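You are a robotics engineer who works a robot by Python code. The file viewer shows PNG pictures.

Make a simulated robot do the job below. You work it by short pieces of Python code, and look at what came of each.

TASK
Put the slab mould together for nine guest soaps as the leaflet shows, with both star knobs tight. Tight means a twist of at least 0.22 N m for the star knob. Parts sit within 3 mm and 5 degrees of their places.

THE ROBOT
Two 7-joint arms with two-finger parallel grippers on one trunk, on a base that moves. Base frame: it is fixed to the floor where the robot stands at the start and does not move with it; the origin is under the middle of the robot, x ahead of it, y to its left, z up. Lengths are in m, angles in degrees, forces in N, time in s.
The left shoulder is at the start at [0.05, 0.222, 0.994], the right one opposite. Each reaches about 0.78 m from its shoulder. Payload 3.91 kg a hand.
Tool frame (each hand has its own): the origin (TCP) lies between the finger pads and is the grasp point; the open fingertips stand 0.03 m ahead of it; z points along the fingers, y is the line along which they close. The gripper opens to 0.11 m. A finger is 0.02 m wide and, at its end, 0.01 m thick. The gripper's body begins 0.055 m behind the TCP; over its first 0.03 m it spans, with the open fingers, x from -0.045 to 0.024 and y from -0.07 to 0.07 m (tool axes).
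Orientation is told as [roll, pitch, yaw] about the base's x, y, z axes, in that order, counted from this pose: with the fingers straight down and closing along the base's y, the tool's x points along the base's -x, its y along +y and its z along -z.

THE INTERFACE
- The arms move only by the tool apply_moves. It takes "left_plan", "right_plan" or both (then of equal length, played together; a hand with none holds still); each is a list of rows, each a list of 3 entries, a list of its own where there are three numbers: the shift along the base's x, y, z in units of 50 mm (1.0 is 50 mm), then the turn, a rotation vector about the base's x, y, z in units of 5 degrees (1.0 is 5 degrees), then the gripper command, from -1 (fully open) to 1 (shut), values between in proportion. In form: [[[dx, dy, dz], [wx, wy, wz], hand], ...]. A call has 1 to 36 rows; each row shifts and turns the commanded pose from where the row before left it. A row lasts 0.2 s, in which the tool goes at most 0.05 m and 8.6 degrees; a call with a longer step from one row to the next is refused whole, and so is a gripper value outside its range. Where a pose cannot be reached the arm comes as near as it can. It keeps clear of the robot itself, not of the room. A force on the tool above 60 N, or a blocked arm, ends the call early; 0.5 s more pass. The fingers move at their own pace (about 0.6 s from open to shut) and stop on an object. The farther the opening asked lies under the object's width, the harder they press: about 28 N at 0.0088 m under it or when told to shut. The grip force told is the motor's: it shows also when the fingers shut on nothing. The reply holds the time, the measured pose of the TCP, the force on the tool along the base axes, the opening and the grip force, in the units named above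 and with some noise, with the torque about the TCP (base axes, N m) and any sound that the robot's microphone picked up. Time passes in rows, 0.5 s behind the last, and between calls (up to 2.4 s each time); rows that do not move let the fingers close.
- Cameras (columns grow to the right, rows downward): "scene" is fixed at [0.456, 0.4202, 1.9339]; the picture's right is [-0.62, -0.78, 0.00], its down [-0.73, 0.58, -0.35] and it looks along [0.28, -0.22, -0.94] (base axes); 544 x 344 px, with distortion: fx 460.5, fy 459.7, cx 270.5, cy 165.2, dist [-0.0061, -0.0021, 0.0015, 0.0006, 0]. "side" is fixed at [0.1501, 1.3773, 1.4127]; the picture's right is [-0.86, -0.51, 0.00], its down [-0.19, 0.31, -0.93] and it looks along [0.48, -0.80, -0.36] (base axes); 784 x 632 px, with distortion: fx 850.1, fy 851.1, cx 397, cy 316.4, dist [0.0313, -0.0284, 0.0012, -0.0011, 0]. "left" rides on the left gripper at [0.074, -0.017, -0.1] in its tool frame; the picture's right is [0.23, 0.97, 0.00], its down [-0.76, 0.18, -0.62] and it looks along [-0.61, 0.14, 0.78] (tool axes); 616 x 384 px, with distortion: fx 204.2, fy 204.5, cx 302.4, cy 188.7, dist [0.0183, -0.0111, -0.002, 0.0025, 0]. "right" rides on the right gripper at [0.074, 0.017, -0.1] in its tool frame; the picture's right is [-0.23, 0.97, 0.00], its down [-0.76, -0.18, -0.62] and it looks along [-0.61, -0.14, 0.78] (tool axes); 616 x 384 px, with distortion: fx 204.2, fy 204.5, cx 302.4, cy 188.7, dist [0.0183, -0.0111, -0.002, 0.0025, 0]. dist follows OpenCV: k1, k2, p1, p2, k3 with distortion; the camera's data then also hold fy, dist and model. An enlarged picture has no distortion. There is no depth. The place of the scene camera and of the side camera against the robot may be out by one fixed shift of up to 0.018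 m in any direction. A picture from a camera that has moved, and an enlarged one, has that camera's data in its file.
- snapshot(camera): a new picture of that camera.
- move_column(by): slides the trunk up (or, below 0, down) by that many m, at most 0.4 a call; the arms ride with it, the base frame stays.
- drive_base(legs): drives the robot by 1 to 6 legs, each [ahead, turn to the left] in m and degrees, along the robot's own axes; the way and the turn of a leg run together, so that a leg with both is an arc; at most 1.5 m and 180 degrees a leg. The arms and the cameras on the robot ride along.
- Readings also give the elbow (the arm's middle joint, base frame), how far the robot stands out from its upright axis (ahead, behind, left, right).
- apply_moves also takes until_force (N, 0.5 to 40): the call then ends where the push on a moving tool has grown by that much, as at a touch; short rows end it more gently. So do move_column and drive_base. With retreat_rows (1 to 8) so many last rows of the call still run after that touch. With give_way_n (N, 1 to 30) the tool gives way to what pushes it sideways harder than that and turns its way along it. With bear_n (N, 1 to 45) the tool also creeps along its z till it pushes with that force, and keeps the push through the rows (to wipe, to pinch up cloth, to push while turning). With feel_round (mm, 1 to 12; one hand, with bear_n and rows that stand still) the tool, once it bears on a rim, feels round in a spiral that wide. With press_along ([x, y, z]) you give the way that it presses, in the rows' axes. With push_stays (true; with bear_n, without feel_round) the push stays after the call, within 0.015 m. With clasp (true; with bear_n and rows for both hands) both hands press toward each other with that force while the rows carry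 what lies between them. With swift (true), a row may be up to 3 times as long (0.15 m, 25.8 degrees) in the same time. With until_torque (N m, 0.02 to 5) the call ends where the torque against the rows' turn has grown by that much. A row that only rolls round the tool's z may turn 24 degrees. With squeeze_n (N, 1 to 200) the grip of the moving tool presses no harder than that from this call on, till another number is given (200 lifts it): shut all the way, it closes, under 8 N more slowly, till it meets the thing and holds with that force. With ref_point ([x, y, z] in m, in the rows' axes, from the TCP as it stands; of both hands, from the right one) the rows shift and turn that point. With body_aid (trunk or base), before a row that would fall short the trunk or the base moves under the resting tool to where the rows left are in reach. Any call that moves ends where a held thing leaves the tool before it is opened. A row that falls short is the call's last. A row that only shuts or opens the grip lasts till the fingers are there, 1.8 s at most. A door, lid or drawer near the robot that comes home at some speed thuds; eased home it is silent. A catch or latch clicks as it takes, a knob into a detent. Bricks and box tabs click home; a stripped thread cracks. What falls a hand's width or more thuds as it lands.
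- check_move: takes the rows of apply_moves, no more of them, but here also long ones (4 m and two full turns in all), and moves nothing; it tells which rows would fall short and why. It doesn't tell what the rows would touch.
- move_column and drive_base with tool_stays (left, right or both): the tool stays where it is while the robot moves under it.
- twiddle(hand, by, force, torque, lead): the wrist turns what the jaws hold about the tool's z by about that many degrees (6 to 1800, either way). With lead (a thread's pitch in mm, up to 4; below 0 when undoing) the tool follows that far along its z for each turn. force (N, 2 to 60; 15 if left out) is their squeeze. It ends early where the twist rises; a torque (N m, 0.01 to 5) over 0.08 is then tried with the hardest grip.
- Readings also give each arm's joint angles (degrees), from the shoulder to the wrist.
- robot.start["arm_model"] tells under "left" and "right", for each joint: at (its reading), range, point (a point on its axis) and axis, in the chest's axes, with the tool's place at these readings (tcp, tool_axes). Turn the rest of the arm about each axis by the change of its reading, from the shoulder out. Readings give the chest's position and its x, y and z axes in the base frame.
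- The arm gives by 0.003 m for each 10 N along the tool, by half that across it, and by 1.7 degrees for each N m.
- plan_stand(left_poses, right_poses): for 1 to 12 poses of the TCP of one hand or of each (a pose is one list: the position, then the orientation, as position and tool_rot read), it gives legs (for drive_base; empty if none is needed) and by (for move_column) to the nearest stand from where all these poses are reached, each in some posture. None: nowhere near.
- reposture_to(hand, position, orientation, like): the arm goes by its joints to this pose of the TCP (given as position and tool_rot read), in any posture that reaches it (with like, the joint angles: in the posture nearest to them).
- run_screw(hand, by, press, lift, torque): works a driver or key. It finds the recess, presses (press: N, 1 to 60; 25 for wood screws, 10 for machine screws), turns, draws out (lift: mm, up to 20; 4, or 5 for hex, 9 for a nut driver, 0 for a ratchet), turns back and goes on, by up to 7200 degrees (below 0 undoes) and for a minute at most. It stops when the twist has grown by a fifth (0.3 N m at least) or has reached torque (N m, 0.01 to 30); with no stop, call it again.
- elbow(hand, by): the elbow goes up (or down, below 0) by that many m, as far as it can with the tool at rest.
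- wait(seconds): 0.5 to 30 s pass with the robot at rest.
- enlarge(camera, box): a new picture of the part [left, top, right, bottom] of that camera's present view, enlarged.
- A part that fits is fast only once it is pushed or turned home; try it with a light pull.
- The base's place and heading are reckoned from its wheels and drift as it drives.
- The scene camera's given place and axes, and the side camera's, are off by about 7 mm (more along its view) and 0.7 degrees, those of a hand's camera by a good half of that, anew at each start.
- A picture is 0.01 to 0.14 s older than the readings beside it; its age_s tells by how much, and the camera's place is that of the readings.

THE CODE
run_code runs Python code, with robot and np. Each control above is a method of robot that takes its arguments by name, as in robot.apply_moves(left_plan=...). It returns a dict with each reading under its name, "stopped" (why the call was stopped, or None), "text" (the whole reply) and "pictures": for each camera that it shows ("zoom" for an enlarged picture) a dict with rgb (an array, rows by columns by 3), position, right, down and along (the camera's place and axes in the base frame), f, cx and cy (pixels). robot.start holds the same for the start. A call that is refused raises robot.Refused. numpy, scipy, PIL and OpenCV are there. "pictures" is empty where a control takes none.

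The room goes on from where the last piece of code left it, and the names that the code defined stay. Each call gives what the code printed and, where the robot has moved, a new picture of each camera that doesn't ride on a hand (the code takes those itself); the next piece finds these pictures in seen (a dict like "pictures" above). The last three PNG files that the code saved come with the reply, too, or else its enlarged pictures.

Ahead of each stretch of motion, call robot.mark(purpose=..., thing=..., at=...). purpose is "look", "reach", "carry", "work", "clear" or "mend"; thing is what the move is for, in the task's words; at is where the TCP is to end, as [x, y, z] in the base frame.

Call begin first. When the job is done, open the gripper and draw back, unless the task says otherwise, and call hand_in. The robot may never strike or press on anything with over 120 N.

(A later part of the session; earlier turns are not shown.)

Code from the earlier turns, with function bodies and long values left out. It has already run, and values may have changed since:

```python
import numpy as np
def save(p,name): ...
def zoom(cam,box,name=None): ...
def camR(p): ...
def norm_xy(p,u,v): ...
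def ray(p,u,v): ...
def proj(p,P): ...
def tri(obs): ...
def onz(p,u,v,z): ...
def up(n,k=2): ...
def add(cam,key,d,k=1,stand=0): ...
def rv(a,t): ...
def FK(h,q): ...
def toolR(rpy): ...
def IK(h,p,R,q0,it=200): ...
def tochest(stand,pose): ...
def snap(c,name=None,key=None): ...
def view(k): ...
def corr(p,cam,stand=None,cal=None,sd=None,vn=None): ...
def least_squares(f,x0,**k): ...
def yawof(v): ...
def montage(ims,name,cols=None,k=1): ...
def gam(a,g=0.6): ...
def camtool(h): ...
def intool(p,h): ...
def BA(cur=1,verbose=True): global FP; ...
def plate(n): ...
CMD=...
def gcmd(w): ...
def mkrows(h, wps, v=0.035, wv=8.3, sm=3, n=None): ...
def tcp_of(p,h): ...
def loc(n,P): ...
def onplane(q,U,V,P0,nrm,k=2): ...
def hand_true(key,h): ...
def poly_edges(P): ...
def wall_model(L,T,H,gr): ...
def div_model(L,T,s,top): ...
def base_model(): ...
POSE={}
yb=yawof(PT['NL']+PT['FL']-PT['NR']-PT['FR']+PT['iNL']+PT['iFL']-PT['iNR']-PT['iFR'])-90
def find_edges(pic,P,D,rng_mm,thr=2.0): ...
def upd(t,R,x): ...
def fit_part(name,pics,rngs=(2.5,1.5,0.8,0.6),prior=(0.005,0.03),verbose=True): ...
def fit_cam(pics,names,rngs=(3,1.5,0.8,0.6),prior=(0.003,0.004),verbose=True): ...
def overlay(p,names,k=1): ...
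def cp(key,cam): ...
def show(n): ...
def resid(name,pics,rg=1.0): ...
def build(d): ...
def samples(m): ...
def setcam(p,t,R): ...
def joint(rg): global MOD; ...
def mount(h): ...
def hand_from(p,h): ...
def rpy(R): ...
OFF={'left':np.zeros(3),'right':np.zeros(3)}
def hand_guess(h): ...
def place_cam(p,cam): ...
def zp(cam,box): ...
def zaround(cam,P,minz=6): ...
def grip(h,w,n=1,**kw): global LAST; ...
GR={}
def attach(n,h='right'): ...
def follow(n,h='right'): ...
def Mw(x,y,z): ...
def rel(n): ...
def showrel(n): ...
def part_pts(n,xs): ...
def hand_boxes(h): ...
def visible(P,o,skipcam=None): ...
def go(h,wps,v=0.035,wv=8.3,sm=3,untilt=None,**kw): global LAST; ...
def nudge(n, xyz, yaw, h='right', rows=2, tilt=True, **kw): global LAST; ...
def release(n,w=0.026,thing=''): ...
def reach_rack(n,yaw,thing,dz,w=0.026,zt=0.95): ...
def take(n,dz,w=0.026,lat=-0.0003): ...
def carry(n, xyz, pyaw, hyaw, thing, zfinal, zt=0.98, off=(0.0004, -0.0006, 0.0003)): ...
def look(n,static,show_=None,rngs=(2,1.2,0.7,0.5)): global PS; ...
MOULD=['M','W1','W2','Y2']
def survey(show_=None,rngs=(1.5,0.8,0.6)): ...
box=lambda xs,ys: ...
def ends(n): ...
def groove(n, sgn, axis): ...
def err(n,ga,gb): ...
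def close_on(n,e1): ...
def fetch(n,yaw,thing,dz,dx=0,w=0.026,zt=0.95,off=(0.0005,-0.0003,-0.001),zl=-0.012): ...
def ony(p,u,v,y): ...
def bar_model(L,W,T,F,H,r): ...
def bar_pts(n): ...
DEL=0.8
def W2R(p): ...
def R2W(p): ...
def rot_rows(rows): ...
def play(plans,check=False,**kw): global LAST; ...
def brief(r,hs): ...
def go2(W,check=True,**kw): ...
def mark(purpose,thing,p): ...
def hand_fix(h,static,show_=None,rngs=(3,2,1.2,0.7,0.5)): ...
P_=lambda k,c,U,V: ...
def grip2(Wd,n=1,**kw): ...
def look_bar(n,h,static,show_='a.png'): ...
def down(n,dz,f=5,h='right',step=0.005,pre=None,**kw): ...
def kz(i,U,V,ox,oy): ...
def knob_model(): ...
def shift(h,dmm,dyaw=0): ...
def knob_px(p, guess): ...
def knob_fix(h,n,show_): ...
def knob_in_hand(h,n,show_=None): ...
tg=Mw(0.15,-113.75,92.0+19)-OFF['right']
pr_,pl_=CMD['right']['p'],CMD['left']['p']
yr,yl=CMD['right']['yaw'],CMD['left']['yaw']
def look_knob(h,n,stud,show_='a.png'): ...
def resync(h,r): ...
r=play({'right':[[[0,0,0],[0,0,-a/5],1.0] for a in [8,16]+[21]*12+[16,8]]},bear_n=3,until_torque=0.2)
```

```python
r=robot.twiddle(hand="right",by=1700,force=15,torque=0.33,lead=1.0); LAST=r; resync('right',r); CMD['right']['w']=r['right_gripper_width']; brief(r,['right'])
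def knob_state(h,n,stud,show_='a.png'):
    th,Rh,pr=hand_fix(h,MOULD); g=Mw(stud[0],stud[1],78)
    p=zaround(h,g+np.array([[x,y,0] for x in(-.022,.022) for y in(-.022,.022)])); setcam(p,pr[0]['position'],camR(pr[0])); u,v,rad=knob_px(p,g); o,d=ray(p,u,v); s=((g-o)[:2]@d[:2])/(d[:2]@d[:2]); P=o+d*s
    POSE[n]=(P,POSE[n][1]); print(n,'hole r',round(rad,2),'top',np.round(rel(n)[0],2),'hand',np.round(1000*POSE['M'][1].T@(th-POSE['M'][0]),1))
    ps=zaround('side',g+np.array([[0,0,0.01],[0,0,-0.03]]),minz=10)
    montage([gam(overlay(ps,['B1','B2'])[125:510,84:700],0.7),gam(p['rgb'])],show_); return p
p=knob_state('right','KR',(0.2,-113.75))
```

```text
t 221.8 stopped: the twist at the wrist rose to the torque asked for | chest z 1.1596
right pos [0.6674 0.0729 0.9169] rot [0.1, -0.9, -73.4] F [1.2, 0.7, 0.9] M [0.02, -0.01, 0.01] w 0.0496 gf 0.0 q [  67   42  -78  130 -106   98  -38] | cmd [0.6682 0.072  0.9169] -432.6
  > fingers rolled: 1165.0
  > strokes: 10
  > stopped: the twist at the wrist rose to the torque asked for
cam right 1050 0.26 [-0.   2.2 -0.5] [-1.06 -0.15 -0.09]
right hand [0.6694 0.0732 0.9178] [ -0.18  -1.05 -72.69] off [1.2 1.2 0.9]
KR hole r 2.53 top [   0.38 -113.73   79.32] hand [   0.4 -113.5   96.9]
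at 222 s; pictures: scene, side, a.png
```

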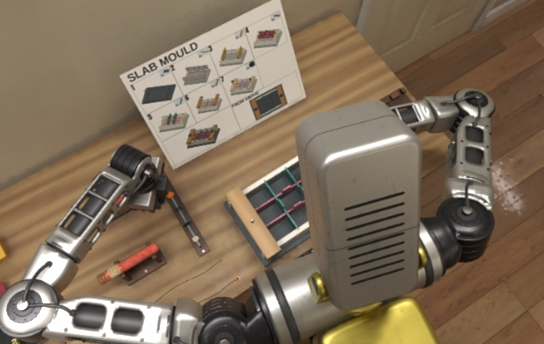

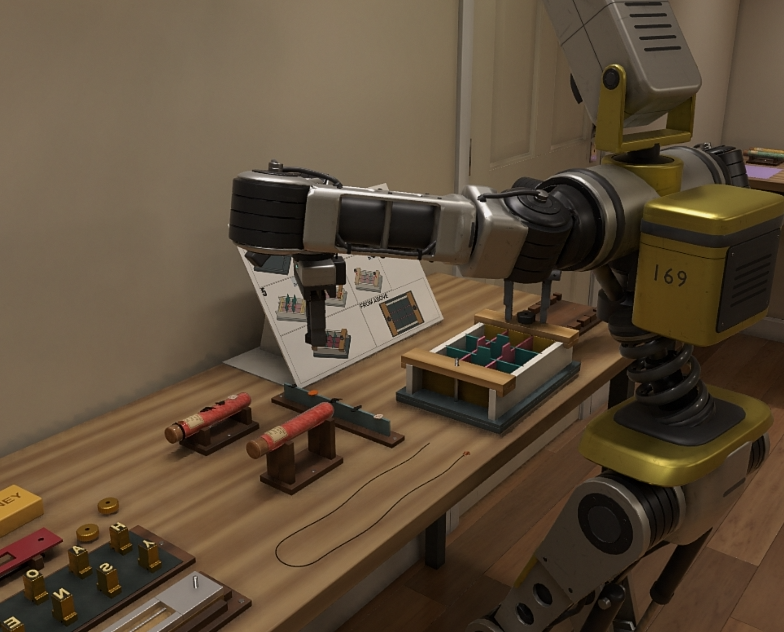

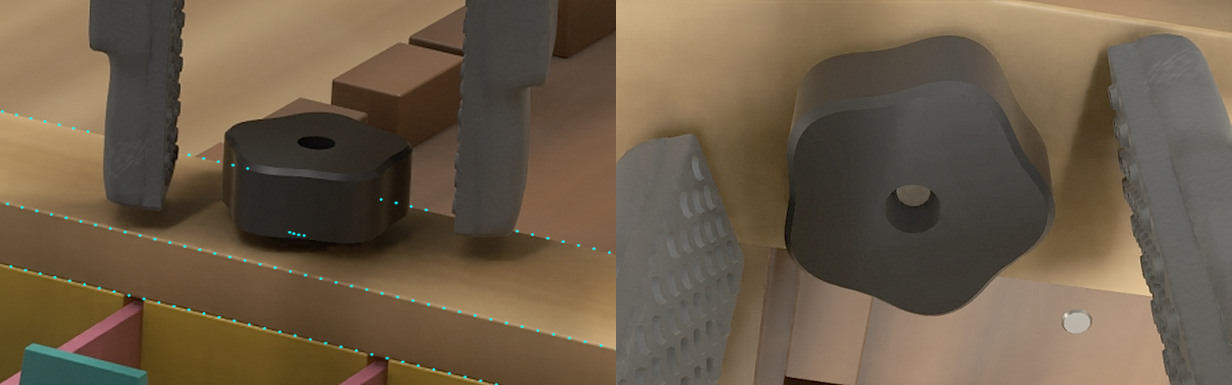

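```python
g=Mw(0.2,-113.75,78); ps=zaround('side',g+np.array([[0,0,0.01],[0,0,-0.03]]),minz=10)
P,e=tri([(ps,400,267.5),(p,296,209)]); POSE['KR']=(P,POSE['KR'][1]); GR.pop('KR'); print('knob top',rel('KR')[0],e); assert rel('KR')[0][2]<78.4
CMD['right'].pop('held',None); CMD['right']['w']=0.05
OFF['left']=np.array([0.0011,0.0018,0.0013]); tg=Mw(-0.05,113.88,92.0+18.8)-OFF['left']-toolR([0,0,212])@(GR['KL'][0]*[1,1,0])
pr_=CMD['right']['p']; yr=CMD['right']['yaw']
mark("carry","left star knob",tg-[0,0,0.01])
r=go2({'right':[(pr_+[0,0,0.02],yr,0.05,0.014),(pr_+[0,0,0.05],yr,0.06,0.028),([0.67,-0.08,1.03],yr,0.11)],
       'left':[([tg[0],tg[1],0.968],212,0,0.025),(tg+[0,0,0.012],212,0,0.02),(tg,212,0,0.008)]})
b=look_knob('left','KL',(-0.05,113.88))
```

```text
knob top [   0.0598 -114.5743   77.356 ] [0.0004, 0.0004]
t 224.9 stopped: None | chest z 1.1586
right pos [ 0.6702 -0.0804  1.03  ] rot [0.0, -0.7, -73.1] F [0.0, 0.1, 0.6] M [0.01, 0.02, -0.01] w 0.1075 gf 0.0 q [ 81  66 -67 122 -86 105 -68] | cmd [ 0.67 -0.08  1.03] -432.6
left pos [0.6855 0.2976 0.9302] rot [-0.1, -0.1, -148.9] F [0.7, 0.2, -0.1] M [0.04, -0.01, 0.02] w 0.0315 gf 27.9 q [ 105   32 -113  136  -92   70  150] | cmd [0.6859 0.2979 0.9305] 212.0
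cam left 1112 0.23 [-0.7 -1.7  0.2] [0.04 0.06 0.18]
left hand [0.6863 0.2979 0.932 ] [  -0.07   -0.03 -147.82] off [ 0.5 -0.   1.5]
KL hole r 3.13 in hand [ 0.21 -0.11 18.77]
KL top [ -0.58 112.05  92.21] bottom [ -0.6  112.06  76.51] to go [0.55 1.82]
at 225 s; pictures: scene, side, a.png
```

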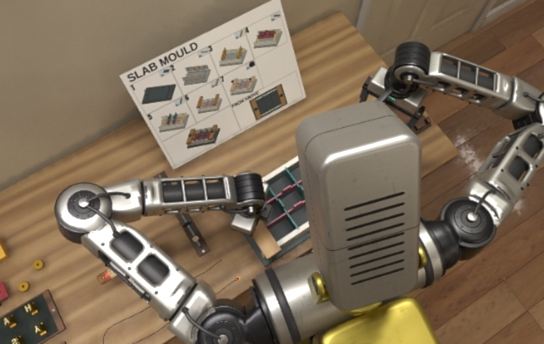

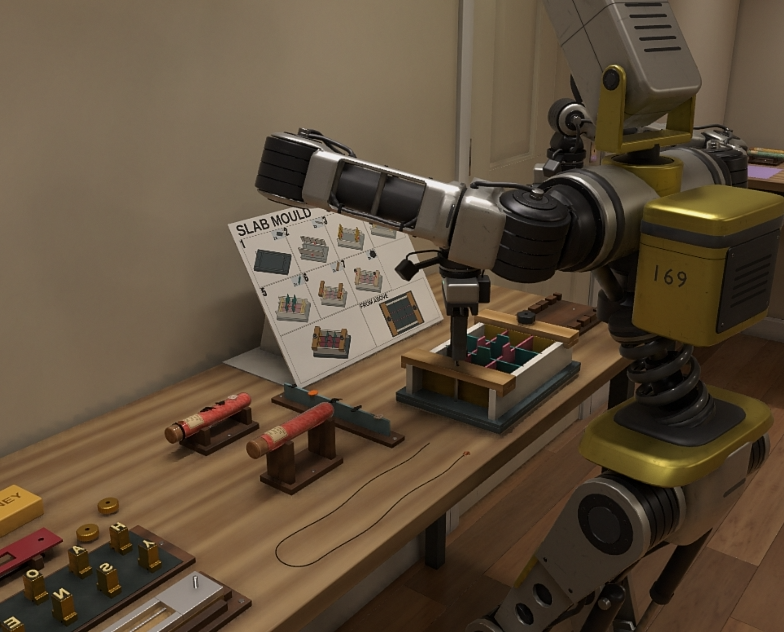

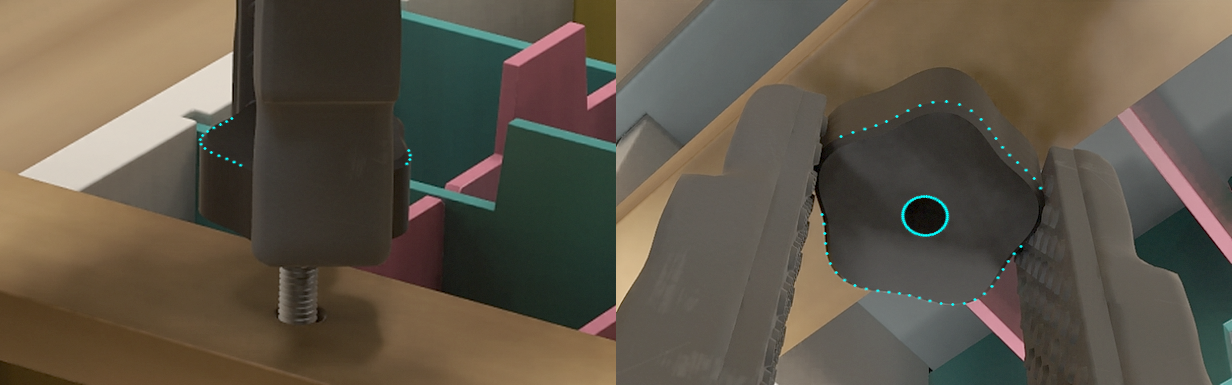

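```python
shift('left',[0.5,1.7,-1.2]); b=look_knob('left','KL',(-0.05,113.88)); e=np.array([-0.05,113.88])-b[:2]
if np.linalg.norm(e)<0.9:
    r=down('KL',(b[2]-66.3+1.5)/1000,h='left',pre=(0.8*e[0],0.8*e[1],0),f=3,step=0.0015); b=look_knob('left','KL',(-0.05,113.88))
```

```text
t 225.3 stopped: None | chest z 1.1586
left pos [0.6881 0.3006 0.9303] rot [-0.1, -0.1, -148.9] F [0.9, 0.1, 0.3] M [0.0, 0.05, 0.0] w 0.0315 gf 28.1 q [ 105   33 -114  137  -92   70  150] | cmd [0.6865 0.2995 0.9293] 212.0
cam left 1102 0.22 [-0.3  0.8  0. ] [0.03 0.07 0.14]
left hand [0.6867 0.3002 0.9308] [  -0.06   -0.05 -147.86] off [0.2 0.7 1.5]
KL hole r 3.12 in hand [ 0.22 -0.11 18.77]
KL top [ -0.4  114.44  91.07] bottom [ -0.42 114.44  75.37] to go [ 0.37 -0.56]
t 227.3 stopped: stopped in row 8 (left hand): the force on the tool changed by as much as was asked; the commanded pose now lies on the row's line, as far along as the tool got | chest z 1.1586
left pos [0.687  0.2997 0.9217] rot [0.0, -0.1, -149.0] F [-0.4, -1.1, 0.2] M [-0.09, 0.08, 0.01] w 0.0315 gf 28.1 q [ 104   33 -115  136  -94   70  150] | cmd [0.6867 0.2991 0.9217] 212.0
cam left 1032 0.24 [ 0.1 -0.3 -1.4] [-0.03  0.08  0.17]
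left hand [0.687  0.2992 0.922 ] [  -0.02   -0.09 -147.83] off [0.2 0.2 0.3]
KL hole r 3.11 in hand [ 0.22 -0.11 18.77]
KL top [ -0.   113.44  82.22] bottom [ -0.02 113.43  66.52] to go [-0.03  0.45]
at 227 s; pictures: scene, side, a.png
```

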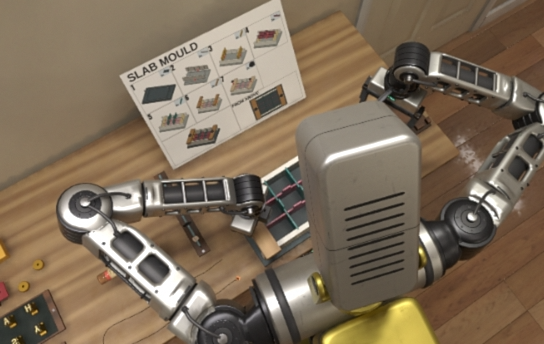

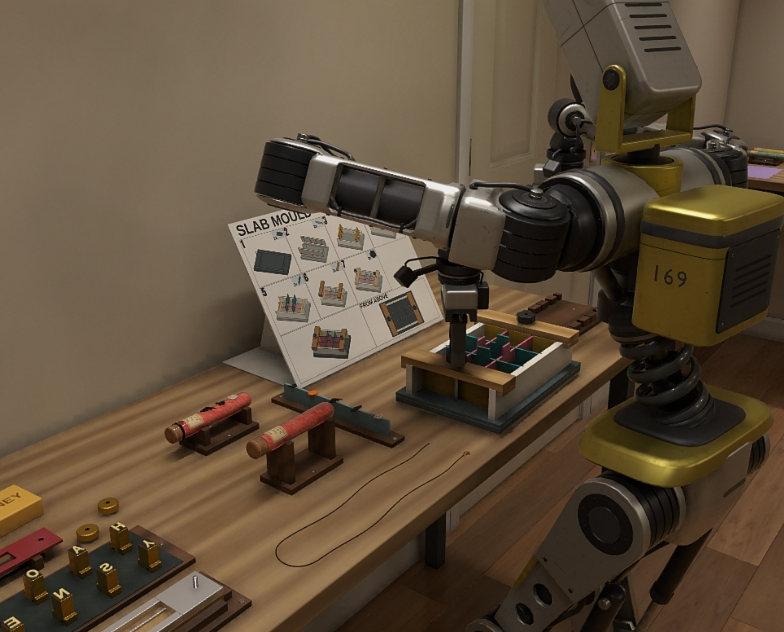

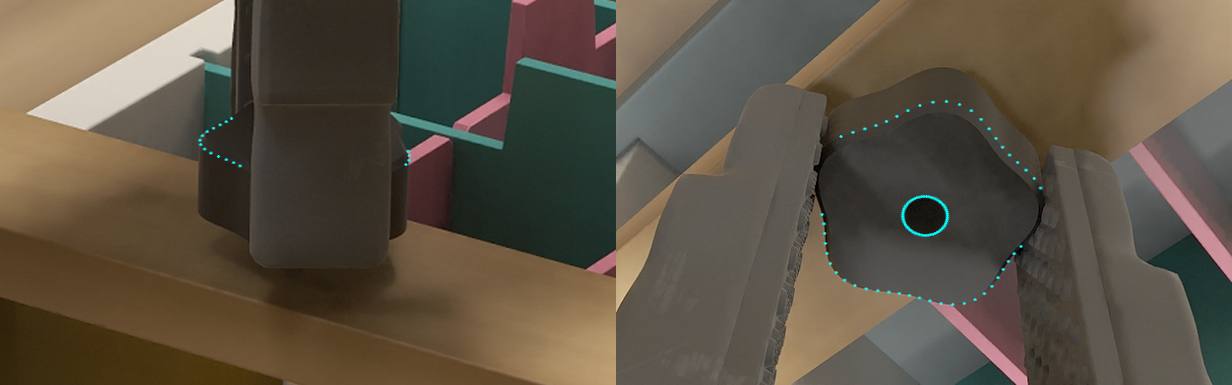

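```python
mark("work","left star knob",CMD['left']['p']-[0,0,0.0046])
r=play({'left':[[[0,0,0],[0,0,-a/5],1.0] for a in [8,16]+[21]*12+[16,8]]},check=True,bear_n=3,until_torque=0.2); CMD['left']['yaw']-=300; resync('left',r); brief(r,['left']); print(r['left_elbow'],r['right_elbow'])
b=look_knob('left','KL',(-0.05,113.88))
```

```text
t 231.1 stopped: None | chest z 1.1586
left pos [0.6863 0.2993 0.9217] rot [0.0, -0.3, -89.2] F [-0.2, -4.0, 2.9] M [0.08, 0.06, 0.05] w 0.0315 gf 27.6 q [ 104   33 -115  136  -95   69 -150] | cmd [0.6867 0.2991 0.9217] -88.4
[0.7947, 0.5447, 1.2151] [0.4311, -0.2369, 1.145]
cam left 755 0.17 [-0.4  0.3 -1.1] [-0.19 -0.18  0.23]
left hand [0.6871 0.2992 0.9209] [  0.18  -0.19 -88.17] off [ 0.4  0.2 -0.8]
KL hole r 3.09 in hand [ 0.19 -0.01 18.77]
KL top [  0.09 113.38  81.16] bottom [  0.15 113.33  65.46] to go [-0.2   0.55]
at 231 s; pictures: scene, side, a.png
```

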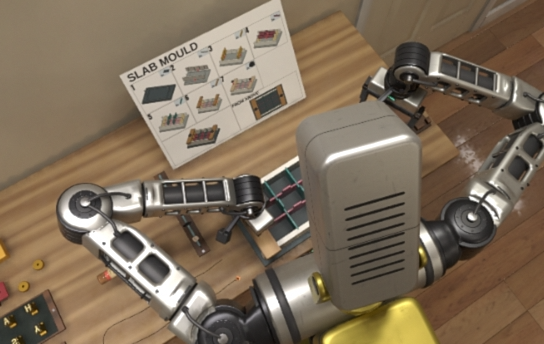

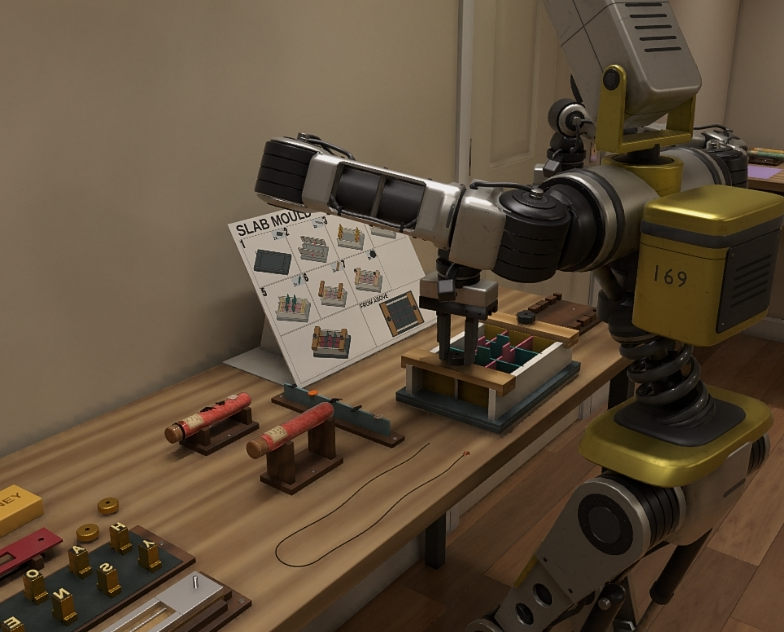

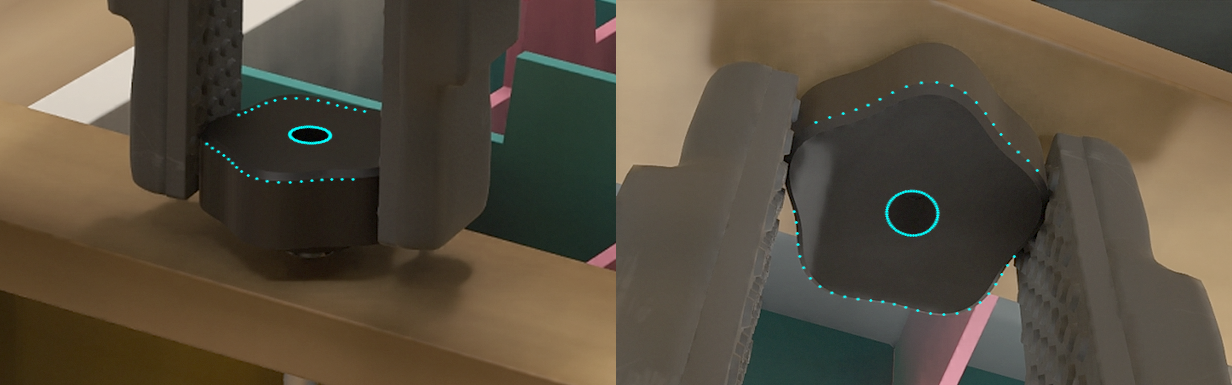

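```python
r=robot.twiddle(hand="left",by=1700,force=15,torque=0.33,lead=1.0); LAST=r; resync('left',r); CMD['left']['w']=r['left_gripper_width']; brief(r,['left']); print(r['left_elbow'])
p=knob_state('left','KL',(0,113.8))
```

```text
t 288.9 stopped: the twist at the wrist rose to the torque asked for | chest z 1.1586
left pos [0.6872 0.2997 0.9182] rot [0.2, 0.4, 102.0] F [-0.1, 0.0, 0.0] M [-0.03, 0.01, 0.01] w 0.0496 gf 0.0 q [  61   36  -75  136 -108  104   34] | cmd [0.6867 0.2991 0.9182] -257.2
  > fingers rolled: 1184.0
  > strokes: 10
  > stopped: the twist at the wrist rose to the torque asked for
[0.7699, 0.5714, 1.0435]
cam left 1084 0.25 [0.3 0.5 1. ] [-0.17  0.11  0.14]
left hand [0.6871 0.2994 0.919 ] [  0.15   0.14 102.94] off [0.3 0.3 0.8]
KL hole r 2.59 top [ -0.16 113.71  79.05] hand [ -0.  113.4  98.1]
at 289 s; pictures: scene, side, a.png
```

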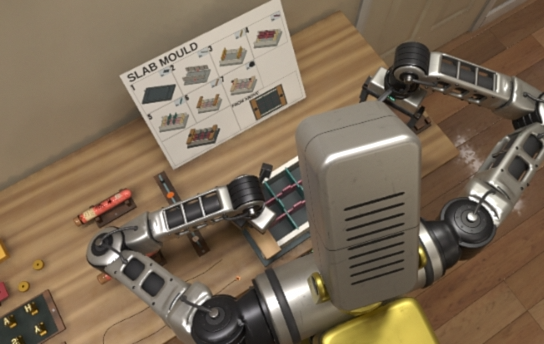

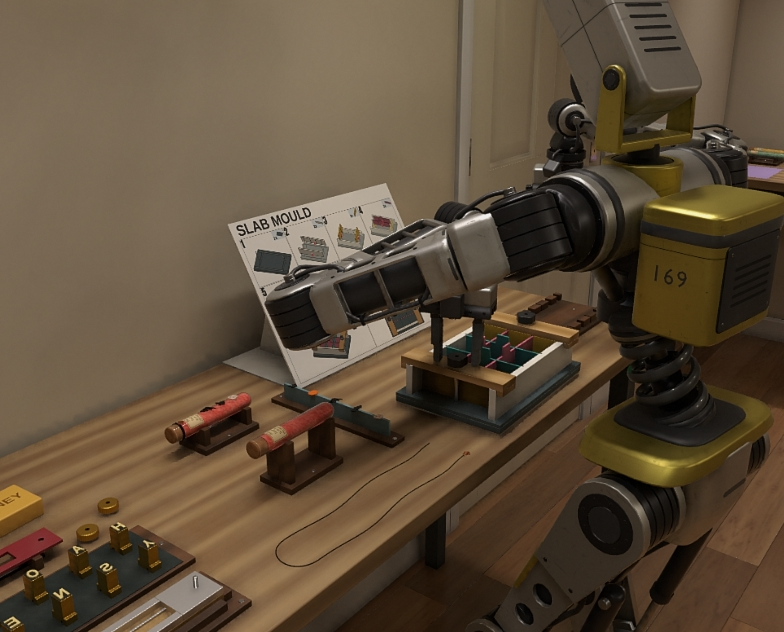

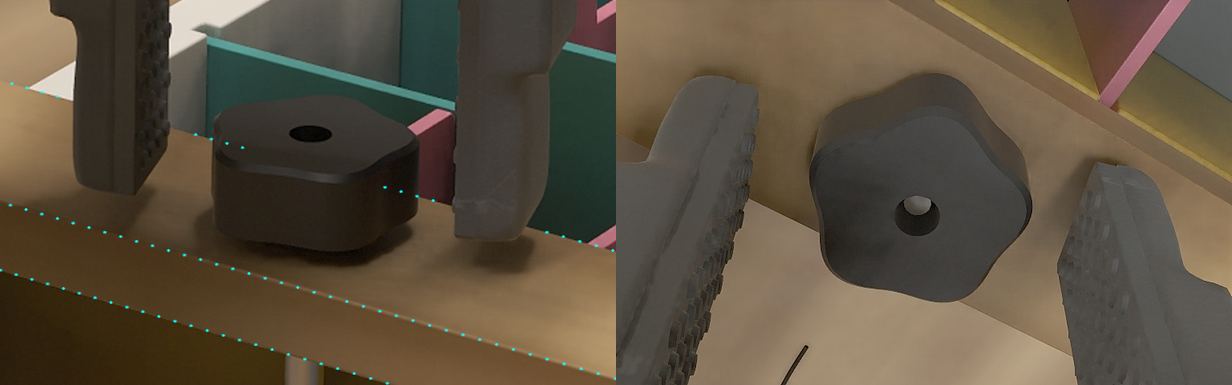

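```python
g=Mw(0,113.8,78); ps=zaround('side',g+np.array([[0,0,0.01],[0,0,-0.03]]),minz=10)
P,e=tri([(ps,310+84,133+125),(p,301,215.5)]); POSE['KL']=(P,POSE['KL'][1]); GR.pop('KL'); print('knob top',rel('KL')[0],e)
CMD['left'].pop('held',None); CMD['left']['w']=0.05; pl_=CMD['left']['p']; yl=CMD['left']['yaw']
mark("clear","left star knob",[0.78,0.47,1.02])
r=go2({'left':[(pl_+[0,0,0.02],yl,0.05,0.014),(pl_+[0,0,0.05],yl,0.06,0.028),([0.78,0.47,1.02],yl,0.11)]})
ps=[zaround(c,box((-96,96),ys)) for c,ys in(('side',(-142,0)),('side',(0,142)),('scene',(0,142)))]
_,_,pl=hand_fix('left',MOULD); _,_,pr=hand_fix('right',MOULD)
o=POSE['M']; fit_part('M',ps,rngs=(1.5,0.8,0.6),prior=(0.002,0.001),verbose=False); print('base moved',np.round(1000*(POSE['M'][0]-o[0]),2),round(yawof(POSE['M'][1][:,0])-yb,2))
for n in MOULD[1:]:
    fit_part(n,ps,rngs=(1.2,0.7,0.6),prior=(0.001,0.005),verbose=False); t,R=rel(n); print(n,np.round(t,1),'yaw %.1f'%yawof(R[:,0]),'tilt %.1f'%np.degrees(np.arccos(min(1,R[2,2]))))
a=zaround('side',box((-96,96),(-142,142))); save(a,'a.png'); b_=zaround('scene',box((-96,96),(-142,142))); save(b_,'b.png')
```

```text
knob top [ -0.0845 113.4581  78.1067] [0.0001, 0.0001]
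t 291.5 stopped: None | chest z 1.1573
left pos [0.78   0.4695 1.0212] rot [0.4, 0.5, 102.1] F [0.6, -0.3, -0.2] M [0.03, -0.01, -0.01] w 0.1077 gf 0.1 q [ 79  78 -66 132 -82 101  -6] | cmd [0.78 0.47 1.02] -257.2
cam left 61 0.15 [-0.6  2.4  2.6] [0.05 0.03 0.03]
left hand [0.7803 0.4703 1.0208] [ -0.    0.  102.8] off [0.3 0.3 0.8]
numpy/_core/fromnumeric.py:3860: RuntimeWarning: Mean of empty slice.
  return _methods._mean(a, axis=axis, dtype=dtype,
numpy/_core/_methods.py:144: RuntimeWarning: invalid value encountered in scalar divide
  ret = ret.dtype.type(ret / rcount)
cam right 0 nan [0. 0. 0.] [0. 0. 0.]
right hand [ 0.6712 -0.0788  1.0309] [  0.    0.  -72.6] off [1.2 1.2 0.9]
base moved [-0.15 -0.28 -0.06] -0.17
W1 [-76.7  -0.5  49.9] yaw -89.9 tilt 0.2
W2 [76.1 -0.1 49.8] yaw 90.1 tilt 0.2
Y2 [-1.1 99.  50.2] yaw -179.8 tilt 0.4
Y1 [ -0.8 -98.3  50.5] yaw -0.0 tilt 0.4
P1 [23.3 -0.5 48. ] yaw -89.8 tilt 0.2
P2 [-24.3  -0.4  48. ] yaw 90.3 tilt 0.3
G1 [ -0.8 -31.5  48.2] yaw 0.0 tilt 0.2
G2 [-0.5 31.5 48.2] yaw 0.2 tilt 0.1
B1 [  -0.1 -113.    61.8] yaw -0.0 tilt 0.4
B2 [ -0.4 113.4  62.1] yaw -0.2 tilt 0.4
at 291 s; pictures: scene, side, a.png, b.png
```

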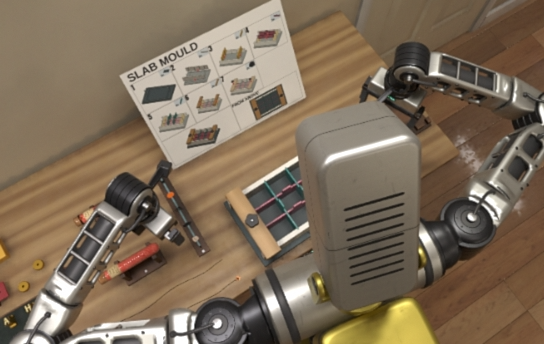

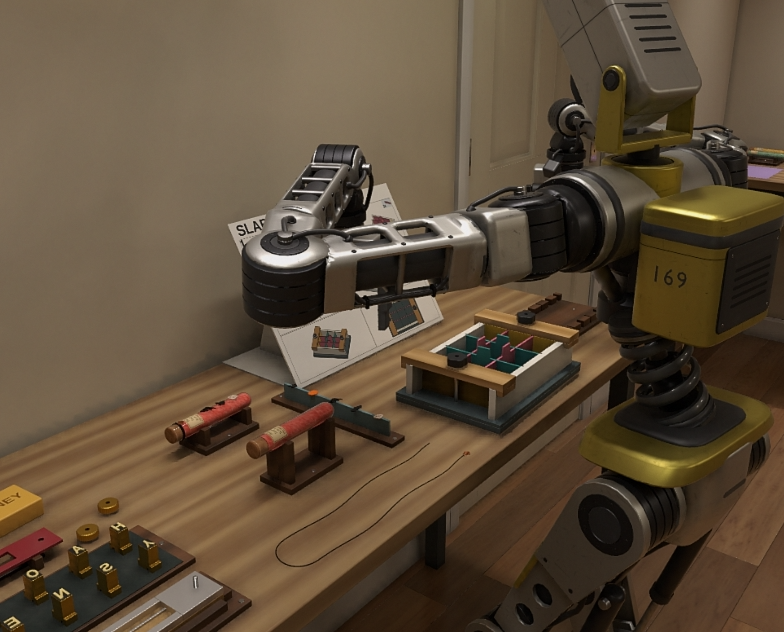

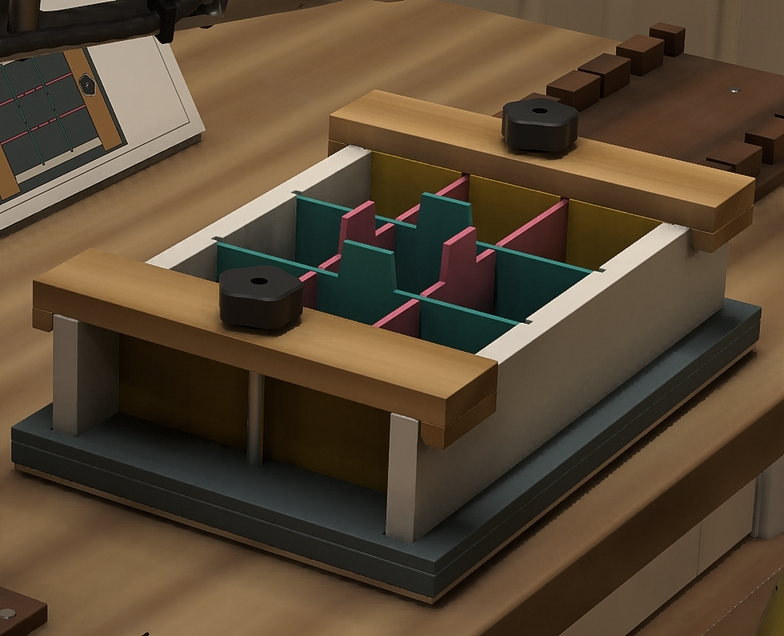

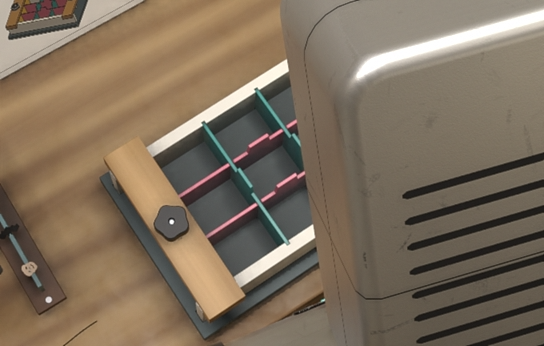

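Request:
hand_in()

```text
Handed in.
```

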